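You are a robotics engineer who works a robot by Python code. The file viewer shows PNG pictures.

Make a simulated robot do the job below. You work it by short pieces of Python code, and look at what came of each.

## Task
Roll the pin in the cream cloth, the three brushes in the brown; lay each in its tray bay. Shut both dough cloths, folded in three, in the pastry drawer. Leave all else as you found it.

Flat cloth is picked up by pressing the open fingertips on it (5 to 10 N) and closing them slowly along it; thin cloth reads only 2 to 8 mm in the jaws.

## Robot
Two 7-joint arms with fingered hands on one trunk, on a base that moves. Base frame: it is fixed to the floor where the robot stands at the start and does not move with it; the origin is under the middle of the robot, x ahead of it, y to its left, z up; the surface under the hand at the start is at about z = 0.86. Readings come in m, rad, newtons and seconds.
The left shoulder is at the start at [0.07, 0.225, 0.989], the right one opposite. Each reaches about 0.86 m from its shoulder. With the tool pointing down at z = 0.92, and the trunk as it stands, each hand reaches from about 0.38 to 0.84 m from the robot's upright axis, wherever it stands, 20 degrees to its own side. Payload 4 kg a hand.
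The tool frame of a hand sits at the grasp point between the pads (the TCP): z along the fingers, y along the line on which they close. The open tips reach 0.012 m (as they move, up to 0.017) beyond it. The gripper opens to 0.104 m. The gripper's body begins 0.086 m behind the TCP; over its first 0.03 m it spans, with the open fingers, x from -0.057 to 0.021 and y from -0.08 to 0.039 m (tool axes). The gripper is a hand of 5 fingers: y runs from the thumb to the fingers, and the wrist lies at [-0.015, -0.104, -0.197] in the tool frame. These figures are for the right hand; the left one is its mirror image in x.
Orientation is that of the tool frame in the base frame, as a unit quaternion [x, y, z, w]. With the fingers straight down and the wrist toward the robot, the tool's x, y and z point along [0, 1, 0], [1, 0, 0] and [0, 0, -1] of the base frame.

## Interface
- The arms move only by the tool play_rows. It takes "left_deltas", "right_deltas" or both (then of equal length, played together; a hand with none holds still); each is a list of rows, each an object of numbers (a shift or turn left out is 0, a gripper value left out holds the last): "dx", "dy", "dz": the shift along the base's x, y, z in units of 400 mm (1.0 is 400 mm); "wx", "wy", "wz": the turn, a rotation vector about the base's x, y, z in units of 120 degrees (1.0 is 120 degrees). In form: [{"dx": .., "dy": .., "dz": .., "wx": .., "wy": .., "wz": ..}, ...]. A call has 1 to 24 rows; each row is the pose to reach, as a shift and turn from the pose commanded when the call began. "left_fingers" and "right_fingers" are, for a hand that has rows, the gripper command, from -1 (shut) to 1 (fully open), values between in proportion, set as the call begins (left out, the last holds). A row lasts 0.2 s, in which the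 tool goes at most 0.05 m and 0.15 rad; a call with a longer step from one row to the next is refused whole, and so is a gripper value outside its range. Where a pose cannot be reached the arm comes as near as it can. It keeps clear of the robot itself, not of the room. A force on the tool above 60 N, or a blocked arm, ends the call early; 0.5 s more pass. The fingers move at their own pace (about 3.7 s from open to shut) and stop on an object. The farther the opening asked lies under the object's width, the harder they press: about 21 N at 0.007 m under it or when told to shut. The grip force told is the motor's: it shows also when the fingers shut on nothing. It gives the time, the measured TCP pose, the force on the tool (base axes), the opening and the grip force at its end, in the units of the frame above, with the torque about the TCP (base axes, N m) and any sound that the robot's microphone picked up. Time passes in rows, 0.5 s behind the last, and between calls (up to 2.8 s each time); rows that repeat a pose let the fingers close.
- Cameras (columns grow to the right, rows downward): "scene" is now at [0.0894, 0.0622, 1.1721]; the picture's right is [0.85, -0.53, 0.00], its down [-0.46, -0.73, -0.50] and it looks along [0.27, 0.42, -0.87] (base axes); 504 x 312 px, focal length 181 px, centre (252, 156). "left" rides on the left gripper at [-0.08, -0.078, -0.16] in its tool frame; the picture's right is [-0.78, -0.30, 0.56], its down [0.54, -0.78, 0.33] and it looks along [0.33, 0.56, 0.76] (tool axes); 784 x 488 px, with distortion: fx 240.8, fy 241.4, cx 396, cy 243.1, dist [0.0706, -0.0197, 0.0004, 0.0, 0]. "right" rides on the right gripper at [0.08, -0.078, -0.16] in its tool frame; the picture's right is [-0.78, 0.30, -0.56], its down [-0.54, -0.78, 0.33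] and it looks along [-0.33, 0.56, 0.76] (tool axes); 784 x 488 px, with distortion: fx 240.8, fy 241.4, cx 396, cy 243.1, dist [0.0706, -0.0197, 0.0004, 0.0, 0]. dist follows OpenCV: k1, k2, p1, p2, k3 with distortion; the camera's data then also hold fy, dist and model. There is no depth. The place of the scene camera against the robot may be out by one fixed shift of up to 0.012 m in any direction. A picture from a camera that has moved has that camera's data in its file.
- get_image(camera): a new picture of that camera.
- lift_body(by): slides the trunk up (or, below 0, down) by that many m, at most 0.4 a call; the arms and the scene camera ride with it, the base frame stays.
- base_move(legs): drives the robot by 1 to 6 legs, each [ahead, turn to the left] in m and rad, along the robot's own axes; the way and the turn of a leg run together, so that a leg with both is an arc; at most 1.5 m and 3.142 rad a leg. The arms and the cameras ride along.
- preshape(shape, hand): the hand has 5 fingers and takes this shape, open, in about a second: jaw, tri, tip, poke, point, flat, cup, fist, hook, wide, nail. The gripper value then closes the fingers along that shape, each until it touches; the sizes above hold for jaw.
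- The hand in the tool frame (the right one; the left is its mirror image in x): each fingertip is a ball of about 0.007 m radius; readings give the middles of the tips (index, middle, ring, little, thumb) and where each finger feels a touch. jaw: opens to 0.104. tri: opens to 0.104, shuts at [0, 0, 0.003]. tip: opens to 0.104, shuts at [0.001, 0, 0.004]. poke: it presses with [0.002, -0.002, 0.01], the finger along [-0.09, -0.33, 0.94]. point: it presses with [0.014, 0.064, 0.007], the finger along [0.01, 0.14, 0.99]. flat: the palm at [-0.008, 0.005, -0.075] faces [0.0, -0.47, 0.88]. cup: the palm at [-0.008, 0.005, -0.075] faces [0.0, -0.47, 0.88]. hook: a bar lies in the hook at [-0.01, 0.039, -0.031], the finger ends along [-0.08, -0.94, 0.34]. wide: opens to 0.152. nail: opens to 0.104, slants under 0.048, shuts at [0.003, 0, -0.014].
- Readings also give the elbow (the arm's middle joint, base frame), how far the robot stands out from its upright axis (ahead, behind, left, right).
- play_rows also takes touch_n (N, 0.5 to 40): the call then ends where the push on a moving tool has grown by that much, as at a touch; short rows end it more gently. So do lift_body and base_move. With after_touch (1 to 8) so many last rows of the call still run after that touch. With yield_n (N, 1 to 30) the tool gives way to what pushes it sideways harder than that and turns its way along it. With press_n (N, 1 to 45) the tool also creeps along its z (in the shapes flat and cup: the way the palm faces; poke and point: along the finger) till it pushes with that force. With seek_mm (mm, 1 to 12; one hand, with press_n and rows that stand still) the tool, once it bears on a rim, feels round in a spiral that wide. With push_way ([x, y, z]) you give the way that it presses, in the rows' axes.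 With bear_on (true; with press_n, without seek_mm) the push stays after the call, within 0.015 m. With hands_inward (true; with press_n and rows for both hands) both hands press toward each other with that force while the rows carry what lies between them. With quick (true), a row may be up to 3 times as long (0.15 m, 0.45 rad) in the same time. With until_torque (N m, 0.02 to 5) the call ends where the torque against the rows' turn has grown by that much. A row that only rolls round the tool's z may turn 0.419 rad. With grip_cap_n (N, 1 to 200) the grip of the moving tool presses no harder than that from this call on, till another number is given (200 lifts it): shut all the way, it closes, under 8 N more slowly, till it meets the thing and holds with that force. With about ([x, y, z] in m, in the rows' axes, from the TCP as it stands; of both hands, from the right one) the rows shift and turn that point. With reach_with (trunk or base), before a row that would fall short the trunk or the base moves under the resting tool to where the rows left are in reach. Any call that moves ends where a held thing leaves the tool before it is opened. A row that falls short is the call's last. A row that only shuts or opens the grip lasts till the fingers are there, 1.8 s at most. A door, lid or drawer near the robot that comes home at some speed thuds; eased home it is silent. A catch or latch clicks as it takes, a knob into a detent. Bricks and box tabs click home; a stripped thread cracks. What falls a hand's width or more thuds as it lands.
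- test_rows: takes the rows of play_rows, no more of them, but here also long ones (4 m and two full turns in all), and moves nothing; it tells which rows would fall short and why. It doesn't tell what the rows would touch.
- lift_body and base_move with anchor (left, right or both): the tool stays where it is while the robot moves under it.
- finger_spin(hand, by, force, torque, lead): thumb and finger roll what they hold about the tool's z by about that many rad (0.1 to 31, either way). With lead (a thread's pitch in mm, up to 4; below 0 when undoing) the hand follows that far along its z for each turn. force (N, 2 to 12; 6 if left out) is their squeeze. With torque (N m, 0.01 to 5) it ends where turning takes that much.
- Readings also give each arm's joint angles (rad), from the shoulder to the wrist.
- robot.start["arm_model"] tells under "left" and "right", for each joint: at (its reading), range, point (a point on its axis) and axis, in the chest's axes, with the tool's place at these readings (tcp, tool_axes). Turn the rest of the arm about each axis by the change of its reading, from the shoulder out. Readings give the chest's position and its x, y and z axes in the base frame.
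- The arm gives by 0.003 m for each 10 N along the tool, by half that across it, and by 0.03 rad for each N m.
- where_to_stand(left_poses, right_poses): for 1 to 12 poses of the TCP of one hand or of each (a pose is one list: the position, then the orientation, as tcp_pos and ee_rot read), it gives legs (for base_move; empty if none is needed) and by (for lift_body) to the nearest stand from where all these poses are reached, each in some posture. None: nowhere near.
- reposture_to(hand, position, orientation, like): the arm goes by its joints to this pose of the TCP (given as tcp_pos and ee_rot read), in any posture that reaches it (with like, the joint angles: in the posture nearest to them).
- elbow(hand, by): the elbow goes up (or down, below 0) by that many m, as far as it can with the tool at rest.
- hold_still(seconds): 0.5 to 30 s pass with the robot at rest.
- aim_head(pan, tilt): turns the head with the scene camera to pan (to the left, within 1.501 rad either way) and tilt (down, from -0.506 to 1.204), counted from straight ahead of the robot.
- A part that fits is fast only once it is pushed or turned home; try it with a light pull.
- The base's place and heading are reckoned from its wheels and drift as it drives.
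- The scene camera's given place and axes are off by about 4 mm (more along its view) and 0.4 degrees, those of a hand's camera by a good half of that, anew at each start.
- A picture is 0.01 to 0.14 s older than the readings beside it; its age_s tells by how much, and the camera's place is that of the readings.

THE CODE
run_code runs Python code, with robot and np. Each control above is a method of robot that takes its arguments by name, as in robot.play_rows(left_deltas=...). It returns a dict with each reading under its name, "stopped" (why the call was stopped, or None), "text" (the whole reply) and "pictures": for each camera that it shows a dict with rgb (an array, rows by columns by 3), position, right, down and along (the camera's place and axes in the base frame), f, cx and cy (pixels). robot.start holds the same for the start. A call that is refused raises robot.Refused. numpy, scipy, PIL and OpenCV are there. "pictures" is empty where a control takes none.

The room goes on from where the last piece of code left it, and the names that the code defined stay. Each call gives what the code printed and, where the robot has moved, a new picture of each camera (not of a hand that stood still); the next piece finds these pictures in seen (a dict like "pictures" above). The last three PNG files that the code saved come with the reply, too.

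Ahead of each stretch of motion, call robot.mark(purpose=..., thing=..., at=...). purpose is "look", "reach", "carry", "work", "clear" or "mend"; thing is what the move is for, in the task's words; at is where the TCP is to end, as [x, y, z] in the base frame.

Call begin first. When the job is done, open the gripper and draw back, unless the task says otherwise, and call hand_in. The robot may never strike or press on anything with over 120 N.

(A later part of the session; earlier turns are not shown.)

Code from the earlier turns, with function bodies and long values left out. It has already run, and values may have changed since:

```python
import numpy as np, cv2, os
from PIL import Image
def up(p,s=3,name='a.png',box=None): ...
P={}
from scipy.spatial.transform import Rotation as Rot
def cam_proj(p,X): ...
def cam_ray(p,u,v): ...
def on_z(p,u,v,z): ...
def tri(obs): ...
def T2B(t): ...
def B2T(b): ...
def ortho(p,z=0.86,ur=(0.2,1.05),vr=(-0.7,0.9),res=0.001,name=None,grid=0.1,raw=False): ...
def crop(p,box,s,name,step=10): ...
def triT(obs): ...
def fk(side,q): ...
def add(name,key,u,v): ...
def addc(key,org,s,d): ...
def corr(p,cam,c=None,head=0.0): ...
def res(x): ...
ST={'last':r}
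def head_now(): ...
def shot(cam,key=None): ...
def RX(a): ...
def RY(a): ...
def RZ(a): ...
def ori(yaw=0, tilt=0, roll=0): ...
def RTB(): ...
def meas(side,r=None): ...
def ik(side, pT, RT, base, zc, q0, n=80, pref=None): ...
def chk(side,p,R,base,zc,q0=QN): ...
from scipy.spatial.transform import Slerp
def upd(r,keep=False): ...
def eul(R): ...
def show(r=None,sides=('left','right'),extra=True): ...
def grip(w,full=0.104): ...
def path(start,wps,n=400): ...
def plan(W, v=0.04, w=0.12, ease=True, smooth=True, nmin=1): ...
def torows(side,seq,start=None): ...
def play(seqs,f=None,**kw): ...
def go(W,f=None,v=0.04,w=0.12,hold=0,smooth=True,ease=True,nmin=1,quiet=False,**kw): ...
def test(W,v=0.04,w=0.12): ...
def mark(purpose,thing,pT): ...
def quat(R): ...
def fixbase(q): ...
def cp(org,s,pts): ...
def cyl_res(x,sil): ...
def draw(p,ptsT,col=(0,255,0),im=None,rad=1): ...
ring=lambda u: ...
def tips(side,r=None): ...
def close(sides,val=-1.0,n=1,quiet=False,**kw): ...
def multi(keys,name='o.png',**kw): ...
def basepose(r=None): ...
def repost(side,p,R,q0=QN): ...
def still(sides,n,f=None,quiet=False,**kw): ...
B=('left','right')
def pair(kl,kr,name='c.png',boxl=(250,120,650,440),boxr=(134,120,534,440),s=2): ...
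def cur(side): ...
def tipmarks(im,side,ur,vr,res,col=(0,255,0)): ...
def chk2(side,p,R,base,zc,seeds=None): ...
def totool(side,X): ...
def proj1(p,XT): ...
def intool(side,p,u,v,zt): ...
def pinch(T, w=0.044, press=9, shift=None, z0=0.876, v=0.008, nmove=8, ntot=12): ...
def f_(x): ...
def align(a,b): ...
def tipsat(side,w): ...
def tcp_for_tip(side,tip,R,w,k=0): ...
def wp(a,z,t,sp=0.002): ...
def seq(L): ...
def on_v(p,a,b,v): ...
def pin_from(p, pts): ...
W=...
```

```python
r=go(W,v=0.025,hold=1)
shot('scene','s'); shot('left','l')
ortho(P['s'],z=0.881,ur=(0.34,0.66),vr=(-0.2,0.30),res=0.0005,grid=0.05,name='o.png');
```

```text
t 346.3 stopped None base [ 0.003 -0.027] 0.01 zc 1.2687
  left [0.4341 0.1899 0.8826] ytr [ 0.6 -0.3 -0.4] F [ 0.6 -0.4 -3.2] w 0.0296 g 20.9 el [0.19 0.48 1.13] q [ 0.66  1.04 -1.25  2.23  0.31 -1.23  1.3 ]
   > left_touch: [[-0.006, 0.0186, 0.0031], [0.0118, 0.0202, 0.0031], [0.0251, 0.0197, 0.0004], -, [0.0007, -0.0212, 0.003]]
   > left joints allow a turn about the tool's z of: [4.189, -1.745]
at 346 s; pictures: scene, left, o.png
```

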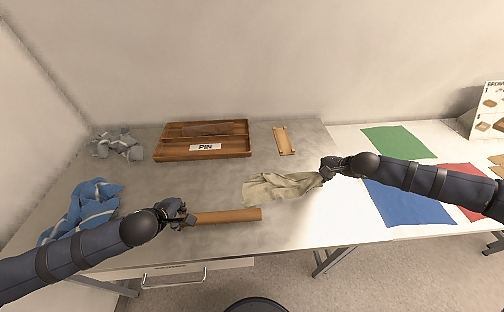

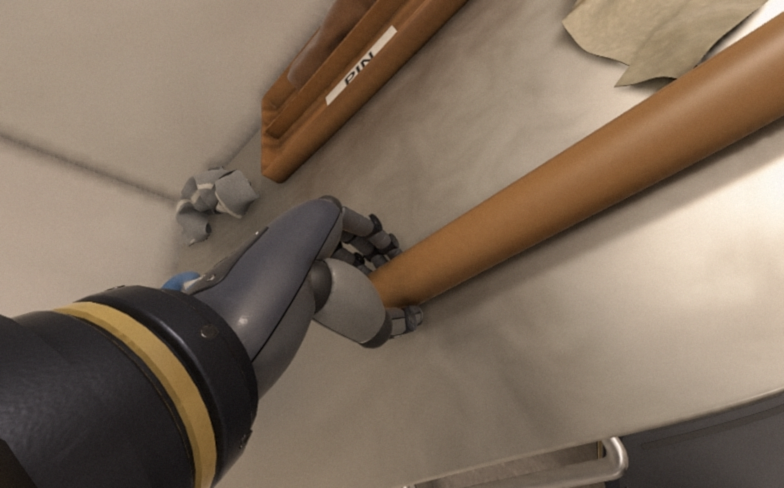

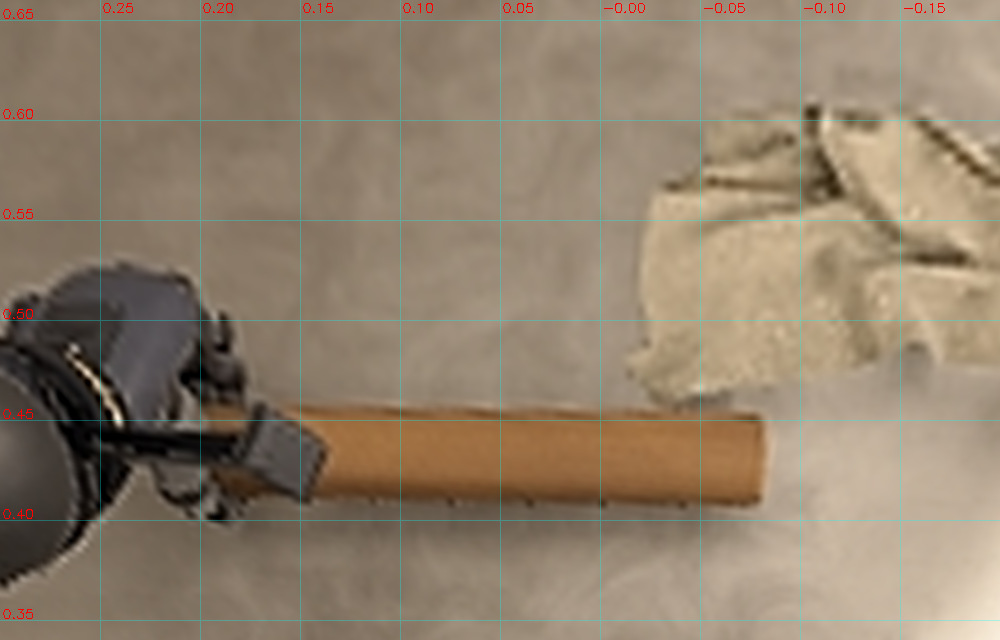

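```python
r=go({'left':[([0.435,0.19,0.8795],ori(0.5,0,0))]},v=0.005,hold=1)
mark('clear','pin',[0.50,0.08,0.97])
r=close(('left',),grip(0.05),n=4)
shot('left','l'); shot('scene','s')
ortho(P['s'],z=0.881,ur=(0.34,0.66),vr=(-0.2,0.30),res=0.0005,grid=0.05,name='o.png');
```

```text
t 347.5 stopped None base [ 0.003 -0.027] 0.01 zc 1.2688
  left [0.4358 0.1895 0.8801] ytr [ 0.6 -0.2  0. ] F [ 0.6 -0.4  1.7] w 0.0296 g 21.4 el [0.19 0.48 1.13] q [ 0.66  1.04 -1.25  2.22  0.3  -1.23  1.3 ]
   > left_touch: [[-0.0055, 0.0189, 0.003], [0.011, 0.0202, 0.0033], [0.0251, 0.0201, 0.0012], -, [0.0004, -0.022, 0.0035]]
   > left joints allow a turn about the tool's z of: [4.189, -1.745]
t 349.2 stopped None base [ 0.003 -0.027] 0.01 zc 1.2687
  left [0.4356 0.1897 0.8791] ytr [ 0.6 -0.3  0.1] F [ 0.5 -1.4 -0.6] w 0.0503 g 0.1 el [0.19 0.48 1.13] q [ 0.66  1.03 -1.25  2.22  0.3  -1.23  1.3 ]
   > left_mean force: [0.76, -0.93, 0.12]
   > right_mean force: [-0.67, 0.61, -0.15]
   > left joints allow a turn about the tool's z of: [4.189, -1.745]
at 349 s; pictures: scene, left, o.png
```

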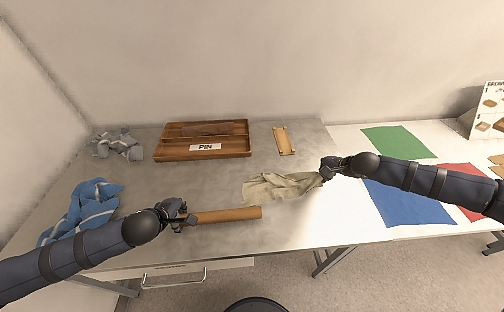

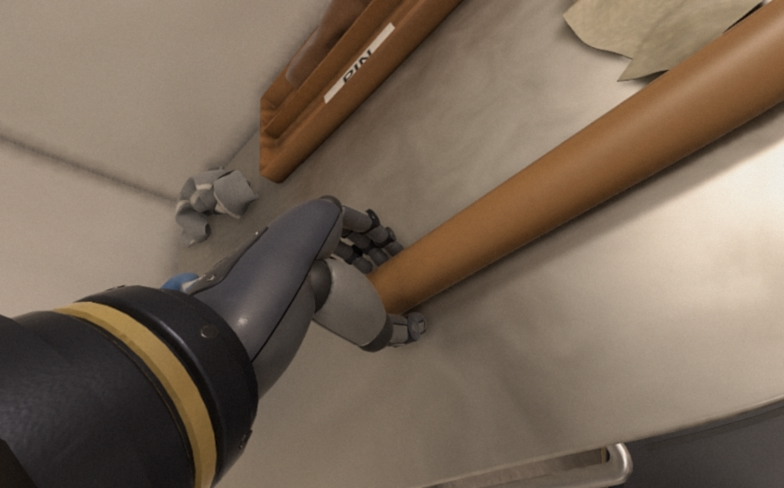

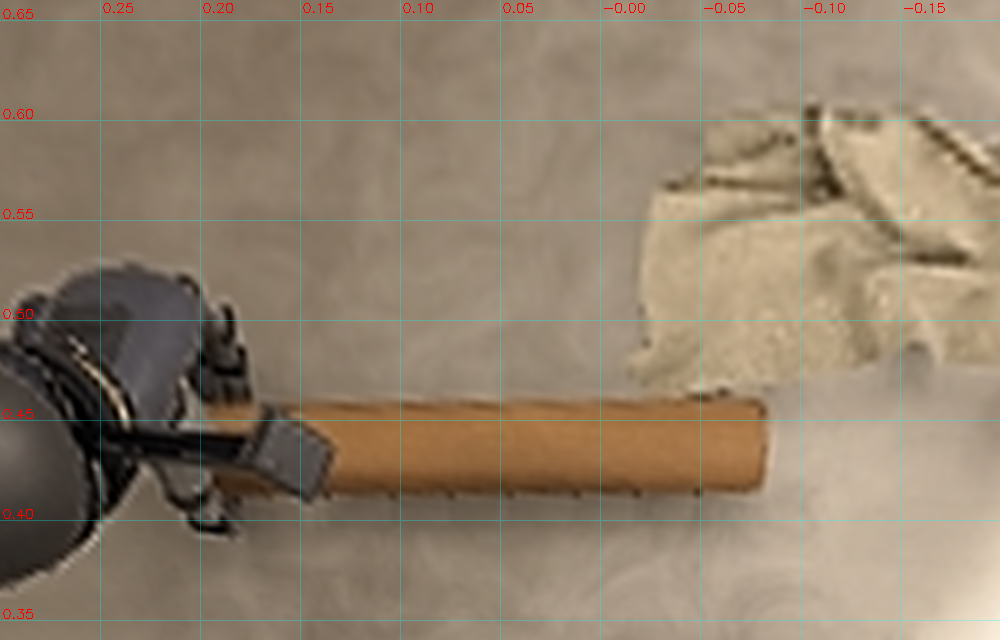

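```python
r=go({'left':[([0.438,0.19,0.885],ori(0.5)),([0.438,0.19,0.92],ori(0.5))]},v=0.008,quiet=True)
mark('reach','cream cloth',[0.52,0.04,0.96])
r=go({'left':[([0.47,0.15,0.955],ori(-10)),([0.52,0.04,0.96],ori(-35))]},v=0.035)
shot('left','l'); shot('scene','s'); shot('right','r')
multi(['s','l','r'],z=0.866,ur=(0.38,0.66),vr=(-0.38,0.10),res=0.0005,grid=0.05)
crop(P['l'],(380,40,720,330),4,'a.png',20)
```

```text
t 352.8 stopped None base [ 0.003 -0.027] 0.01 zc 1.2686
  left [0.52   0.0388 0.9595] ytr [-35.   -0.1   0.2] F [0.5 0.2 0.4] w 0.0503 g 0.0 el [0.31 0.39 1.13] q [ 1.03  0.66 -1.27  1.94  0.79 -1.14  0.63]
   > left joints allow a turn about the tool's z of: [3.316, -2.443]
at 353 s; pictures: scene, left, o.png, a.png
```

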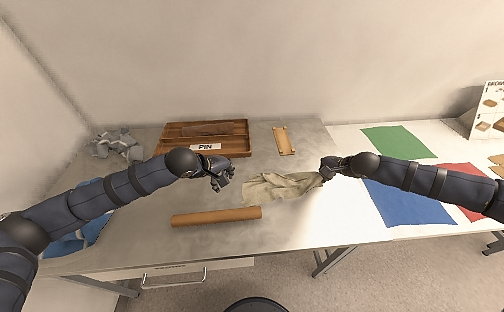

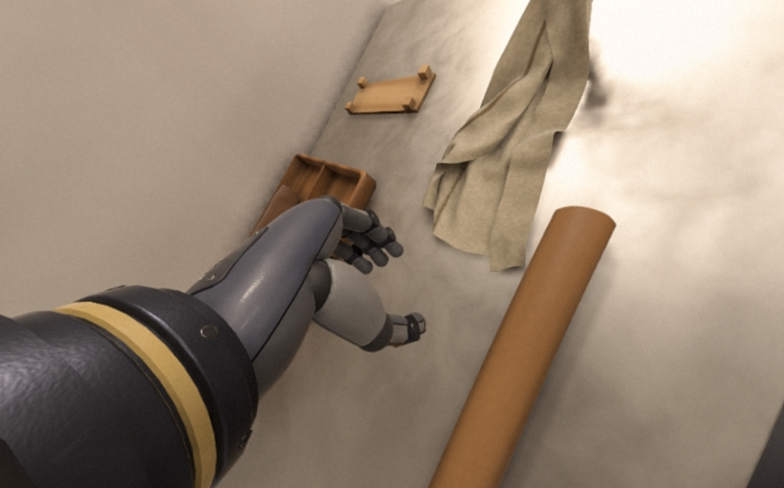

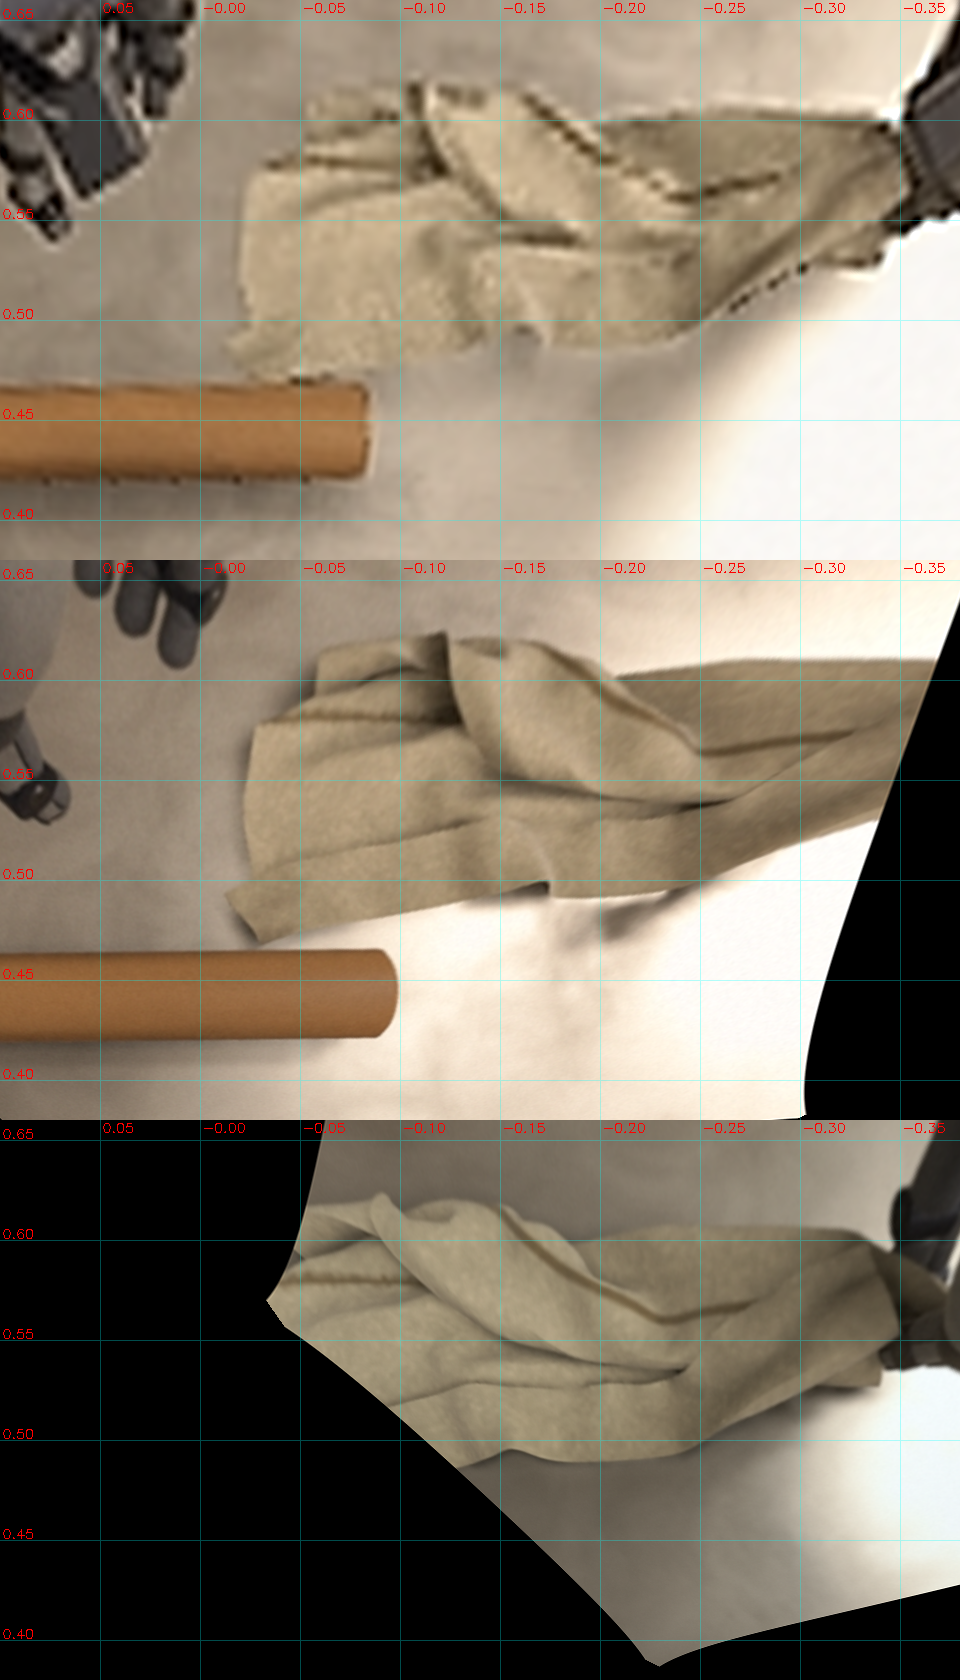

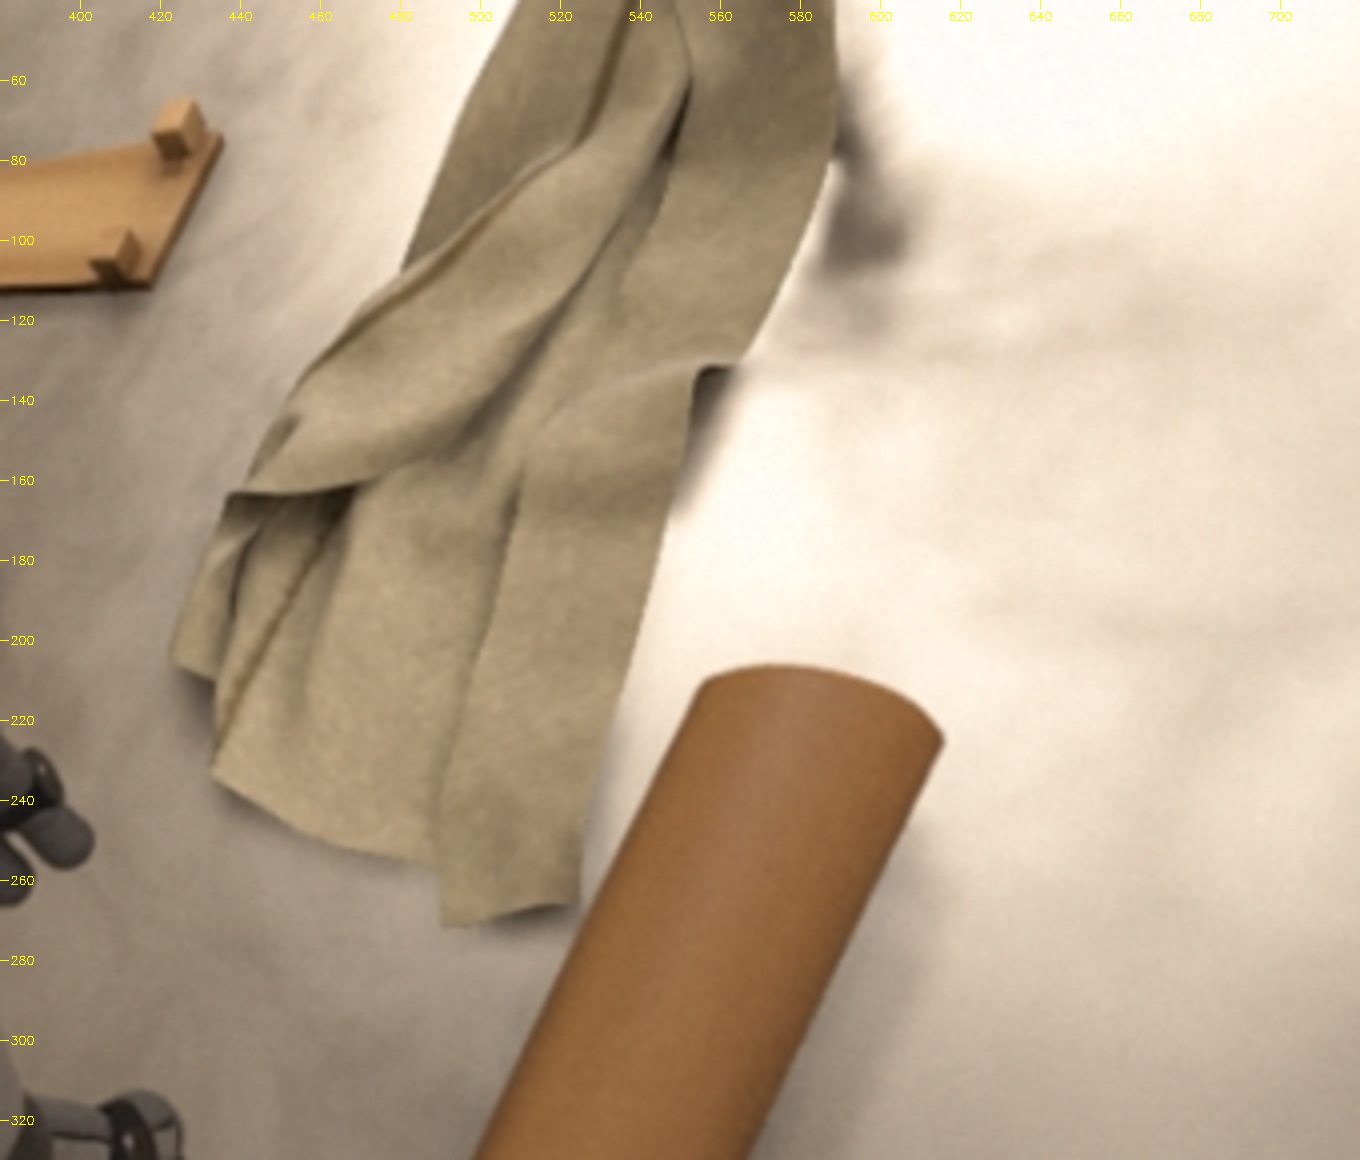

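```python
def hs(side,az,el=0,tw=0):
    # handshake pose: fingers point to azimuth az (deg), el deg above level; index side up; tw about the fingers
    z=np.array([np.cos(np.radians(az))*np.cos(np.radians(el)),np.sin(np.radians(az))*np.cos(np.radians(el)),np.sin(np.radians(el))])
    upv=np.array([0,0,1.])-z*z[2]; upv/=np.linalg.norm(upv)
    x=upv if side=='right' else -upv
    R=np.stack([x,np.cross(z,x),z],1)
    return R@Rot.from_rotvec([0,0,np.radians(tw)]).as_matrix()
def ck(side,p,R,zc=None,base=None,q0=None):
    b=chk2(side,np.array(p,float),R,base or basepose(),zc or ST['last']['chest position'][2],seeds=[np.array(q0 if q0 is not None else ST['last'][side+'_joint angles'])])
    print(side,np.round(p,3),'q',b[1].round(2),'err',round(b[2],3),round(b[3],3),'el',b[4].round(2),'m',round(b[5],2)); return b[1]
ck('right',[0.60,-0.12,1.30],ori(20,45)); ck('right',[0.60,-0.12,1.30],ori(30,60)); ck('right',[0.60,-0.12,1.33],hs('right',50,-15))
for az in (-30,-60,-90): ck('left',[0.58,-0.08,1.0],hs('left',az,0))
for az in (-30,-60,-90): ck('left',[0.58,0.05,1.38],hs('left',az,-20))
for az in (30,60,90): ck('right',[0.58,0.0,1.05],hs('right',az,0))
```

```text
right [ 0.6  -0.12  1.3 ] q [ 1.37  0.79 -0.99  2.13  0.53 -1.11  0.99] err 0.0 0.0 el [ 0.32 -0.47  1.23] m 0.39
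right [ 0.6  -0.12  1.3 ] q [ 1.11  0.88 -0.87  2.14  0.29 -0.67  1.03] err 0.0 0.0 el [ 0.28 -0.49  1.18] m 0.37
right [ 0.6  -0.12  1.33] q [ 1.03  0.49 -0.53  2.16  0.37 -1.48  2.05] err 0.0 0.0 el [ 0.34 -0.4   1.13] m 0.36
left [ 0.58 -0.08  1.  ] q [ 0.21 -0.08 -0.84  1.55 -1.35 -0.98  2.93] err 0.0 0.0 el [0.15 0.16 0.95] m 0.07
left [ 0.58 -0.08  1.  ] q [ 0.05 -0.11 -0.4   1.68  0.01 -0.2   1.49] err 0.0 0.0 el [0.11 0.16 0.94] m 0.29
left [ 0.58 -0.08  1.  ] q [ 0.34  0.18 -0.5   1.47  1.66 -0.48  0.26] err 0.0 0.0 el [0.2  0.25 0.97] m 0.58
left [0.58 0.05 1.38] q [ 1.21  0.08 -0.57  2.06 -0.1  -1.98  1.92] err 0.01 0.044 el [0.39 0.22 1.17] m 0.03
left [0.58 0.05 1.38] q [ 1.32  0.6  -0.67  2.06  0.76 -1.41  2.04] err 0.0 0.0 el [0.34 0.38 1.22] m 0.46
left [0.58 0.05 1.38] q [ 1.34  0.73 -0.69  1.76  1.48 -1.01  1.37] err 0.0 0.0 el [0.32 0.41 1.23] m 0.76
right [0.58 0.   1.05] q [ 0.17 -0.07 -0.74  1.76 -1.24 -0.94  2.7 ] err 0.0 0.0 el [ 0.14 -0.22  0.95] m 0.3
right [0.58 0.   1.05] q [ 0.1   0.02 -0.43  1.86 -0.11 -0.37  1.73] err 0.0 0.0 el [ 0.13 -0.25  0.94] m 0.42
right [0.58 0.   1.05] q [ 0.83  0.65 -1.27  1.64  1.12  0.14  1.44] err 0.0 0.0 el [ 0.28 -0.43  1.09] m 0.88
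at 353 s; pictures: none, as the robot has not moved
```

```python
mark('mend','cream cloth',[0.60,-0.14,1.33])
W={'right':[([0.57,-0.33,0.98],ori(8,10)),([0.60,-0.23,1.18],ori(20,35)),([0.60,-0.14,1.33],ori(30,55))],
   'left':[([0.52,0.07,0.98],ori(-40,12,0)),([0.52,0.09,1.0],ori(-55,40,20)),([0.52,0.07,1.02],hs('left',-62,-8))]}
print(eul(hs('left',-62,-8)))
test(W)
```

```text
[ 28.  -0. -82.]
TEST 24 every row is in reach
left fingertips at the last pose, as now bent (base frame): [[0.494, 0.255, 1.026], [0.492, 0.257, 1.009], [0.489, 0.262, 0.994], [0.479, 0.272, 0.981], [0.448, 0.209, 1.02]]
right fingertips at the last pose, as now bent (base frame): [[0.612, 0.071, 1.33], [0.621, 0.061, 1.328], [0.634, 0.045, 1.329], [0.639, 0.028, 1.338], [0.61, 0.062, 1.321]]
at 353 s; pictures: scene
```

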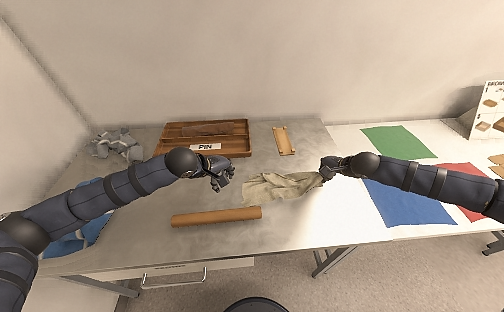

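```python
def sl(Ra,Rb,t): return Slerp([0,1],Rot.from_matrix([Ra,Rb]))(t).as_matrix()
Ra=cur('left')[1]; Rb=hs('left',-62,-8)
W['left']=[([0.52,0.05,0.975],sl(Ra,Rb,0.25)),([0.52,0.06,1.0],sl(Ra,Rb,0.65)),([0.52,0.06,1.02],Rb)]
test(W)
r=go(W,f={'left':grip(0.07)},v=0.035,w=0.12,hold=3)
shot('left','l'); shot('scene','s'); shot('right','r')
crop(P['s'],(210,20,360,220),5,'a.png',10)
```

```text
TEST 16 every row is in reach
left fingertips at the last pose, as now bent (base frame): [[0.497, 0.246, 1.026], [0.496, 0.248, 1.009], [0.492, 0.253, 0.994], [0.482, 0.263, 0.981], [0.452, 0.2, 1.02]]
right fingertips at the last pose, as now bent (base frame): [[0.612, 0.071, 1.33], [0.621, 0.061, 1.328], [0.634, 0.045, 1.329], [0.639, 0.028, 1.338], [0.61, 0.062, 1.321]]
t 356.9 stopped None base [ 0.003 -0.027] 0.01 zc 1.2675
  right [ 0.6    -0.1396  1.3299] ytr [29.8 55.1  0.1] F [-0.2  0.5 -2. ] w 0.0 g 20.8 el [ 0.27 -0.52  1.25] q [ 1.4   1.   -1.06  2.12  0.54 -0.68  1.02]
  left [0.52   0.0613 1.0201] ytr [ 28.    0.2 -82.2] F [ 1.5 -2.3  1.6] w 0.0714 g 0.1 el [0.07 0.33 0.96] q [-0.08  0.43 -0.36  2.11  0.15 -0.39  1.72]
   > left_mean force: [2.04, -1.9, 1.5]
   > right_mean force: [-0.14, 0.27, -1.87]
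   > left joints allow a turn about the tool's z of: [5.585, -2.269]
   > right joints allow a turn about the tool's z of: [2.269, -0.349]
at 357 s; pictures: scene, right, left, a.png
```

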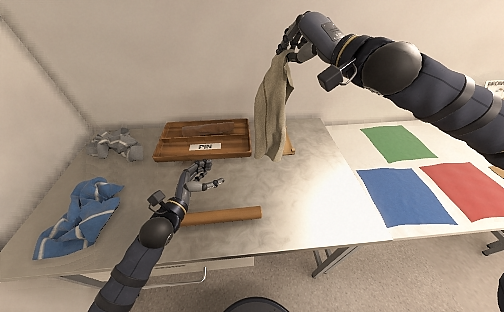

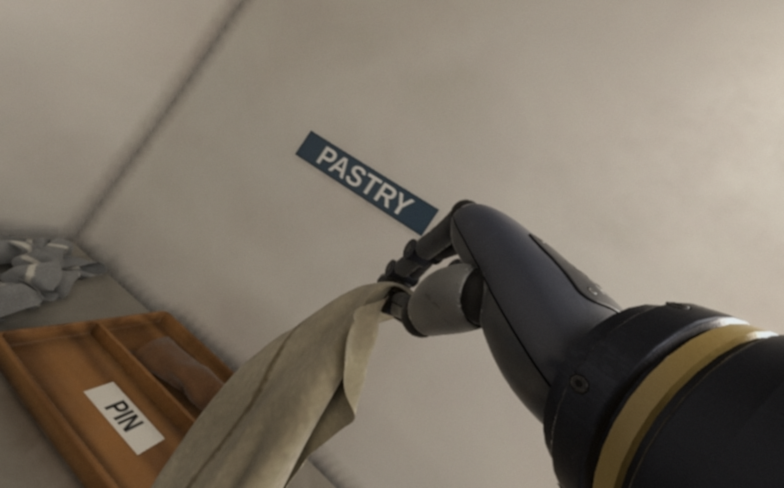

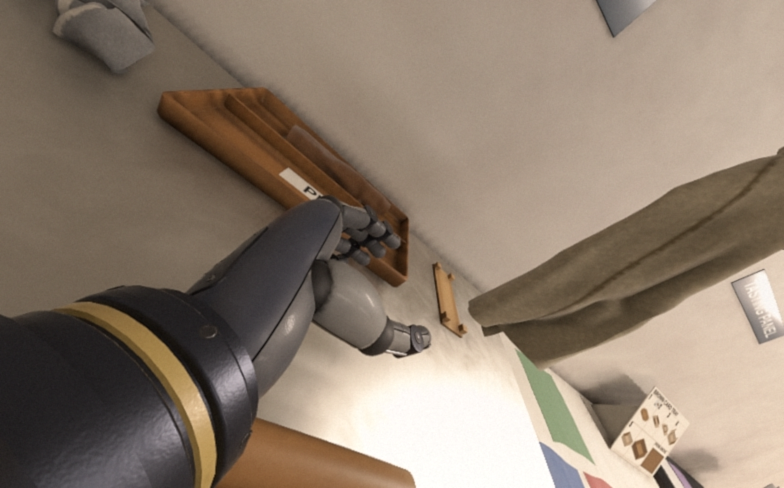

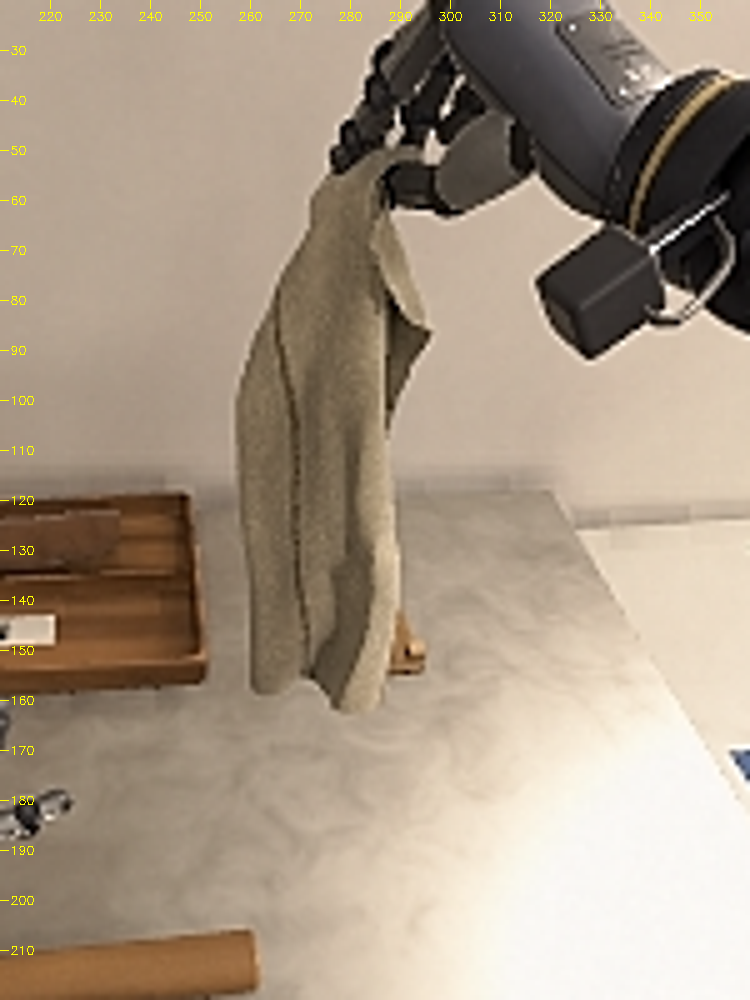

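```python
def view(p,X,size=0.3,n=700,name=None,h=None):
    # upright virtual view from camera p toward table-frame point X; returns image and pixel->(col,row) map
    c=B2T(np.array(p['position'])); X=np.array(X,float); z=X-c; d=np.linalg.norm(z); z/=d
    r=np.cross(z,[0,0,1.]) if abs(z[2])<0.95 else np.cross(z,[1.,0,0]); r/=np.linalg.norm(r); dn=np.cross(z,r)
    h=h or size; m=int(n*h/size)
    a=np.linspace(-size/2,size/2,n); b=np.linspace(-h/2,h/2,m); A,Bb=np.meshgrid(a,b)
    Q=X+A[...,None]*r+Bb[...,None]*dn
    uv=cam_proj(p,T2B(Q)).astype(np.float32)
    im=cv2.remap(np.ascontiguousarray(p['rgb']).astype(np.uint8),uv[...,0]-0.5,uv[...,1]-0.5,cv2.INTER_CUBIC)
    return im,uv
VW={}
def views(keys,X,size=0.3,n=600,h=None,name='v.png',gain=1.0):
    ims=[];x0=0;VW.clear()
    for k in keys:
        im,uv=view(P[k],X,size,n,h=h); im=np.clip(im.astype(float)*gain,0,255).astype(np.uint8); VW[k]=(x0,uv,P[k]); x0+=im.shape[1]; ims.append(im)
    im=np.ascontiguousarray(np.hstack(ims))
    for x in range(0,im.shape[1],100): cv2.line(im,(x,0),(x,6),(255,255,0),1); cv2.putText(im,str(x),(x+2,16),0,0.4,(255,255,0),1)
    for y in range(100,im.shape[0],100): cv2.line(im,(0,y),(6,y),(255,255,0),1); cv2.putText(im,str(y),(8,y+4),0,0.4,(255,255,0),1)
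    Image.fromarray(im).save(name); return im
def vobs(x,y):
    for k,(x0,uv,p) in VW.items():
        if x0<=x<x0+uv.shape[1]: return (p,)+tuple(float(t) for t in uv[int(y),int(x-x0)])
def vtri(*pts): return triT([vobs(*q) for q in pts])
views(['s','l'],[0.60,-0.12,1.12],size=0.3,h=0.45,n=600,gain=1.3);
```

```text
at 357 s; pictures: v.png
```

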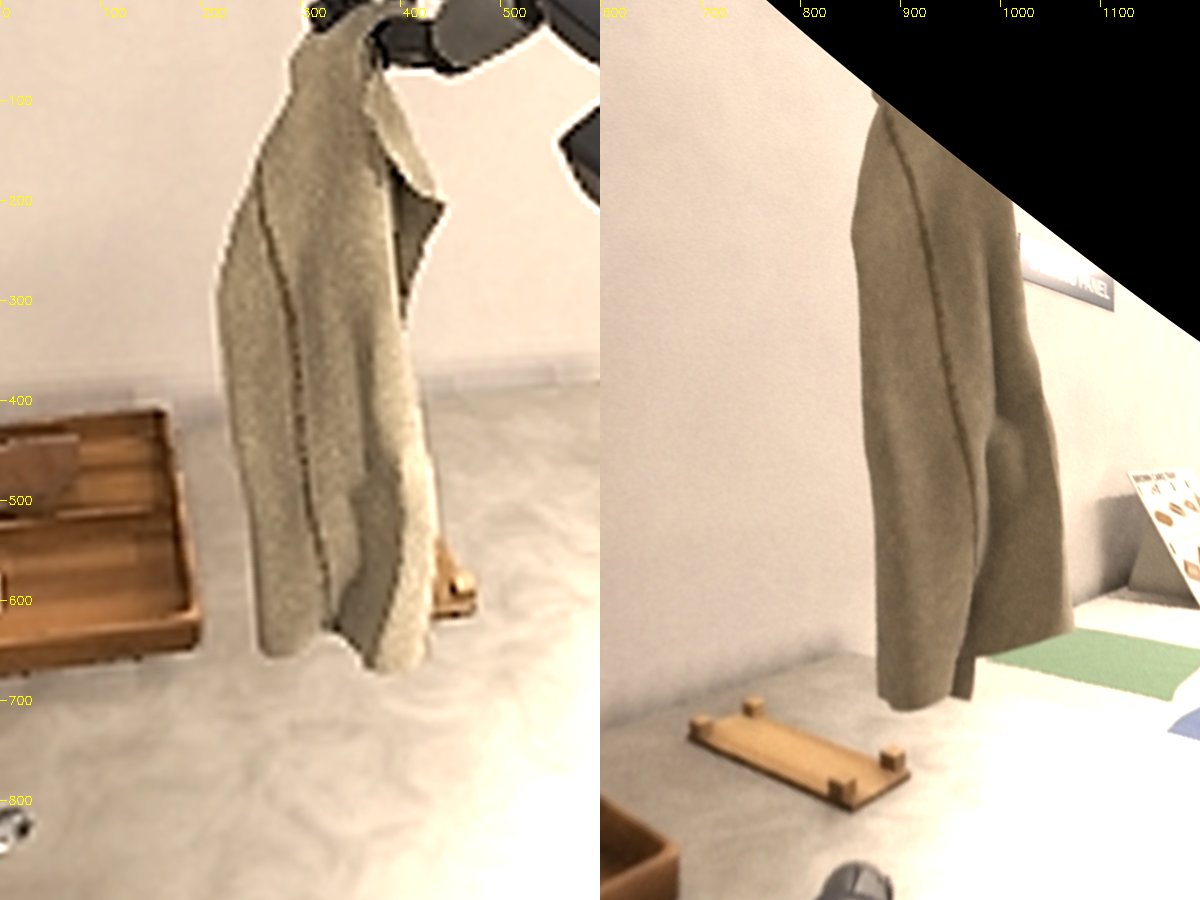

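```python
for a,b in [((365,665),(1072,627)),((395,672),(1072,627)),((430,655),(1072,627)),((265,655),(910,710)),((285,657),(945,700)),((330,625),(978,657)),((310,640),(972,697)),((430,655),(972,697))]:
    print(a,b,vtri(a,b))
```

```text
(365, 665) (1072, 627) (array([ 0.5173, -0.1362,  1.0435]), array([1. , 3.3]))
(395, 672) (1072, 627) (array([ 0.5209, -0.1513,  1.0369]), array([0.3, 1.1]))
(430, 655) (1072, 627) (array([ 0.5321, -0.1735,  1.0311]), array([0.1, 0.2]))
(265, 655) (910, 710) (array([ 0.5746, -0.0958,  1.0028]), array([0.1, 0.4]))
(285, 657) (945, 700) (array([ 0.5636, -0.1053,  1.0084]), array([0.6, 1.9]))
(330, 625) (978, 657) (array([ 0.5643, -0.1307,  1.0234]), array([1.3, 3.9]))
(310, 640) (972, 697) (array([ 0.5642, -0.121 ,  1.0095]), array([2.3, 6.8]))
(430, 655) (972, 697) (array([ 0.597 , -0.194 ,  0.9695]), array([2.3, 6.1]))
at 357 s; pictures: none, as the robot has not moved
```

```python
mark('reach','cream cloth',[0.53,-0.157,1.055])
Rb=hs('left',-50,-5)
W={'left':[([0.475,-0.03,1.04],hs('left',-55,-6)),([0.487,-0.105,1.058],Rb)]}
test({'left':W['left']+[([0.53,-0.157,1.055],Rb)]})
r=go(W,f={'left':grip(0.055)},v=0.03,hold=2)
shot('left','l'); shot('scene','s')
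views(['s','l'],[0.54,-0.14,1.07],size=0.24,h=0.26,n=700,gain=1.3);
```

```text
TEST 8 every row is in reach
left fingertips at the last pose, as now bent (base frame): [[0.578, 0.056, 1.061], [0.576, 0.057, 1.044], [0.572, 0.061, 1.027], [0.56, 0.069, 1.014], [0.533, -0.016, 1.055]]
t 360.9 stopped None base [ 0.003 -0.027] 0.01 zc 1.2686
  left [ 0.4866 -0.1059  1.058 ] ytr [ 40.   -0.  -85.3] F [ 2.5 -5.3 -1.3] w 0.0554 g 0.2 el [0.11 0.21 0.94] q [ 0.07  0.08 -0.91  2.05 -0.92 -0.87  2.41]
   > left_mean force: [4.07, -4.03, -0.49]
   > right_mean force: [-1.41, 0.03, -1.69]
   > left joints allow a turn about the tool's z of: [5.411, -0.698]
at 361 s; pictures: scene, left, v.png
```

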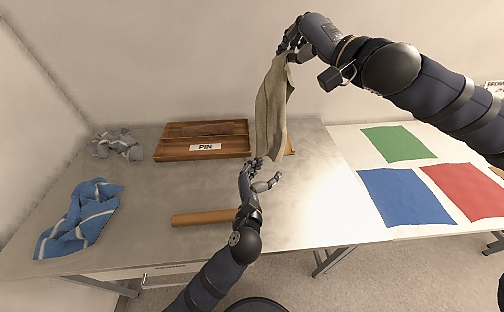

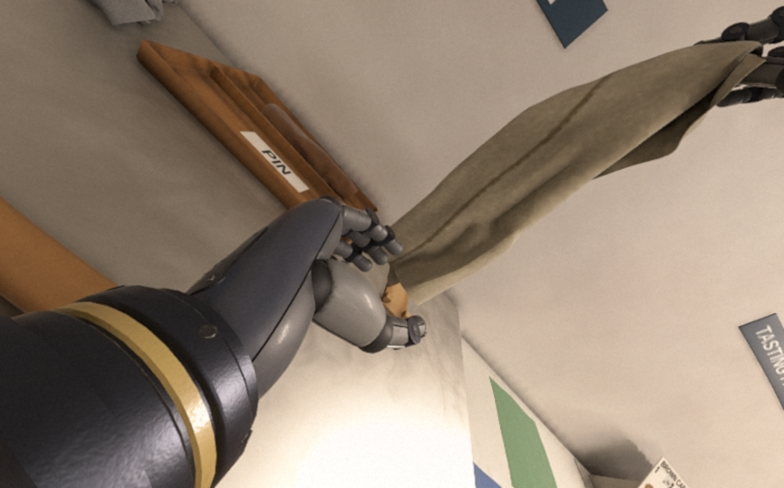

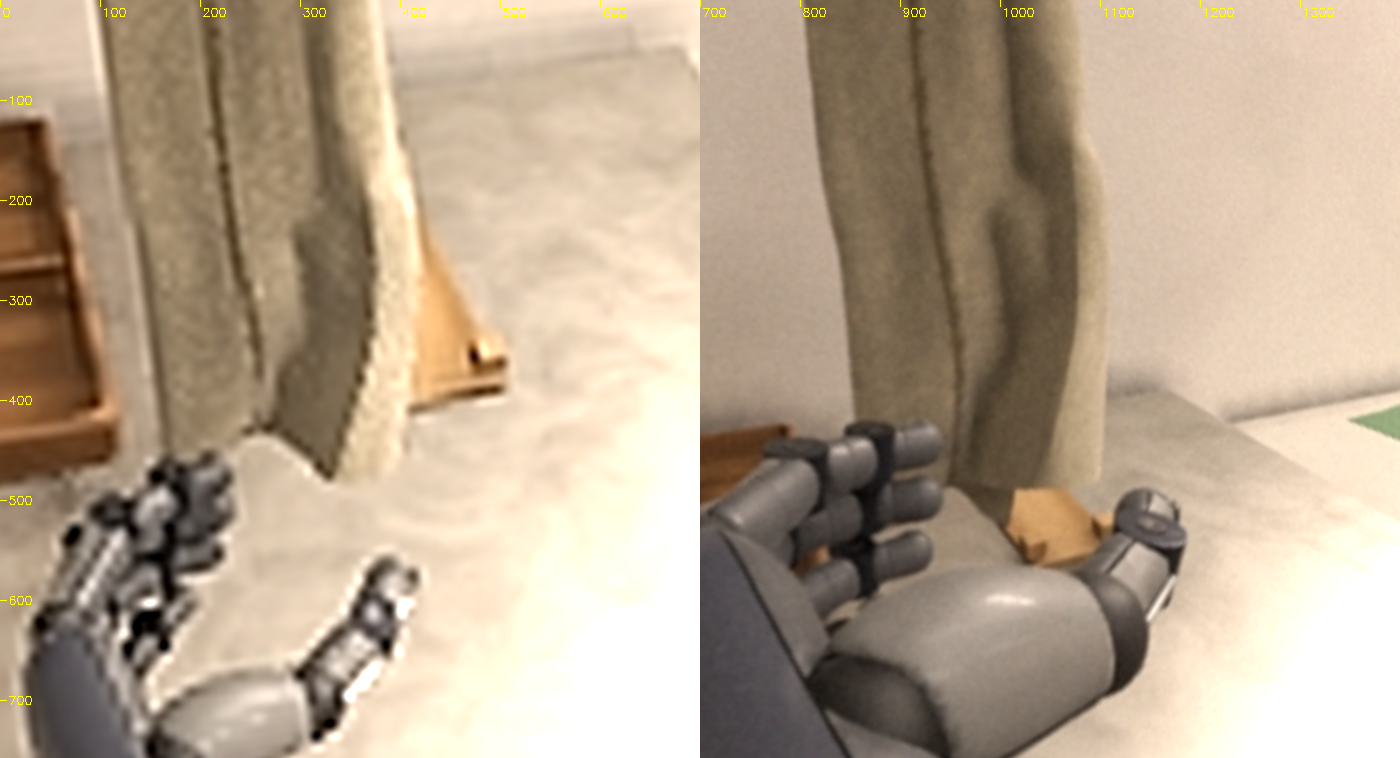

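```python
for a,b in [((332,480),(1040,487)),((398,465),(1100,475)),((262,428),(952,485))]: print(a,b,vtri(a,b))
```

```text
(332, 480) (1040, 487) (array([ 0.524 , -0.1291,  1.0384]), array([0. , 0.1]))
(398, 465) (1100, 475) (array([ 0.5265, -0.1536,  1.0363]), array([0.1, 0.3]))
(262, 428) (952, 485) (array([ 0.5759, -0.1151,  1.0173]), array([0.3, 0.8]))
at 361 s; pictures: none, as the robot has not moved
```

```python
r=go({'left':[([0.537,-0.147,1.056],Rb)]},v=0.02,quiet=True)
r=close(('left',),n=2)
shot('left','l'); shot('scene','s')
views(['s','l'],[0.54,-0.14,1.07],size=0.24,h=0.26,n=600,gain=1.3);
```

```text
t 365.4 stopped None base [ 0.003 -0.027] 0.01 zc 1.2684
  left [ 0.5368 -0.1472  1.0561] ytr [ 40.    0.1 -84.7] F [ 1.7 -1.9 -1.6] w 0.0 g 21.1 el [0.17 0.18 0.95] q [ 0.25 -0.02 -0.93  1.83 -0.89 -0.89  2.46]
   > left_mean force: [2.18, -1.33, -1.59]
   > right_mean force: [-0.72, 0.38, -1.73]
   > left joints allow a turn about the tool's z of: [5.061, -0.349]
at 366 s; pictures: scene, left, v.png
```

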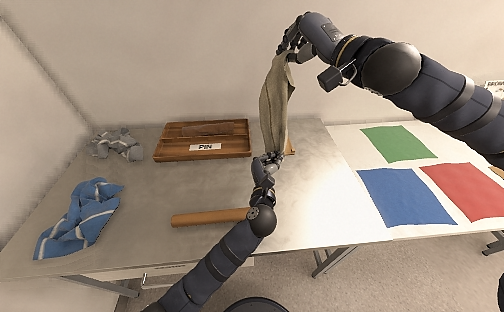

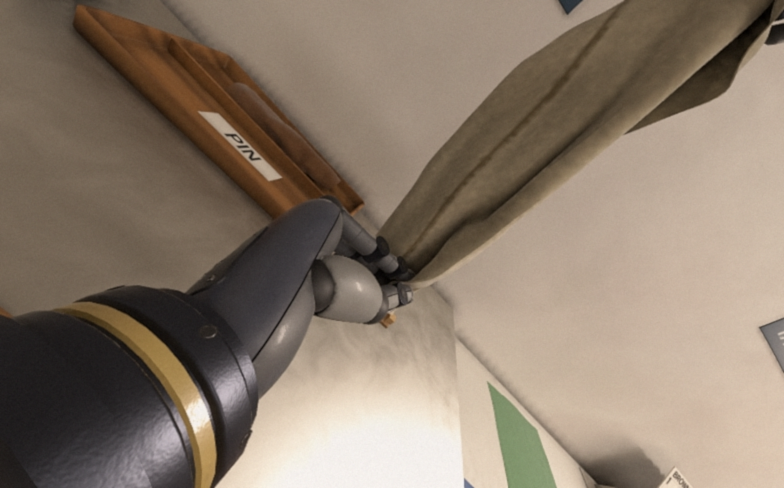

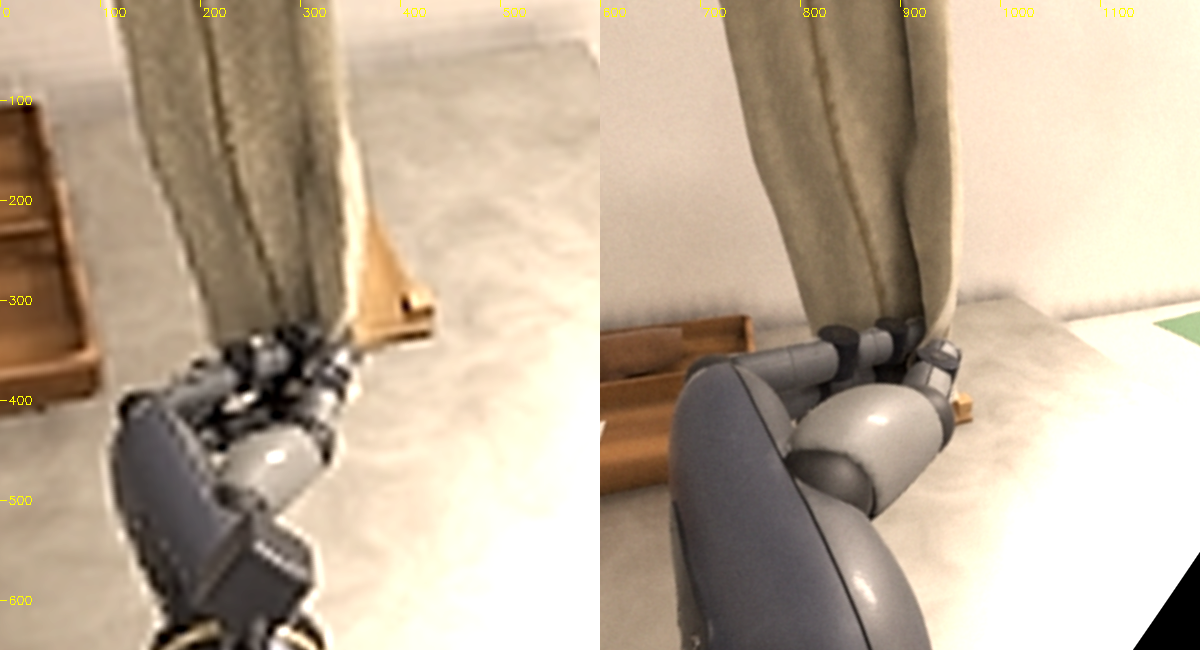

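```python
mark('mend','cream cloth',[0.60,0.11,1.32])
Ra=cur('left')[1]; Rb=ori(-25,45)
W={'left':[([0.56,-0.04,1.11],sl(Ra,Rb,0.25)),([0.585,0.06,1.21],sl(Ra,Rb,0.65)),([0.60,0.11,1.32],Rb)],
   'right':[([0.60,-0.16,1.32],ori(30,52)),([0.60,-0.165,1.30],ori(28,48)),([0.60,-0.16,1.28],ori(25,45))]}
test(W)
r=go(W,v=0.035,w=0.12,hold=2)
shot('left','l'); shot('scene','s'); shot('right','r')
views(['s','l','r'],[0.60,-0.03,1.22],size=0.4,h=0.4,n=600,gain=1.3);
```

```text
TEST 14 every row is in reach
left fingertips at the last pose, as now bent (base frame): [[0.536, 0.292, 1.32], [0.537, 0.309, 1.319], [0.534, 0.326, 1.32], [0.529, 0.343, 1.329], [0.529, 0.3, 1.312]]
right fingertips at the last pose, as now bent (base frame): [[0.62, 0.052, 1.279], [0.627, 0.041, 1.276], [0.639, 0.024, 1.279], [0.644, 0.008, 1.29], [0.615, 0.042, 1.271]]
t 369.5 stopped None base [ 0.003 -0.027] 0.01 zc 1.2684
  left [0.6005 0.1108 1.3203] ytr [-24.7  45.3  -0.4] F [ 2.9 -3.1 -1.6] w 0.0 g 20.5 el [0.28 0.46 1.25] q [ 1.43  0.95 -1.    2.08  0.77 -0.89  0.85]
  right [ 0.5999 -0.1595  1.2803] ytr [25.3 44.9 -0.2] F [-0.4  0.4  0.1] w 0.0 g 21.2 el [ 0.27 -0.52  1.25] q [ 1.43  1.02 -1.13  2.13  0.64 -0.81  0.98]
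   > left_mean force: [4.07, -1.43, -1.35]
   > right_mean force: [-0.4, 0.32, 0.0]
   > left joints allow a turn about the tool's z of: [3.491, -2.269]
   > right joints allow a turn about the tool's z of: [2.094, -0.349]
at 370 s; pictures: scene, right, left, v.png
```

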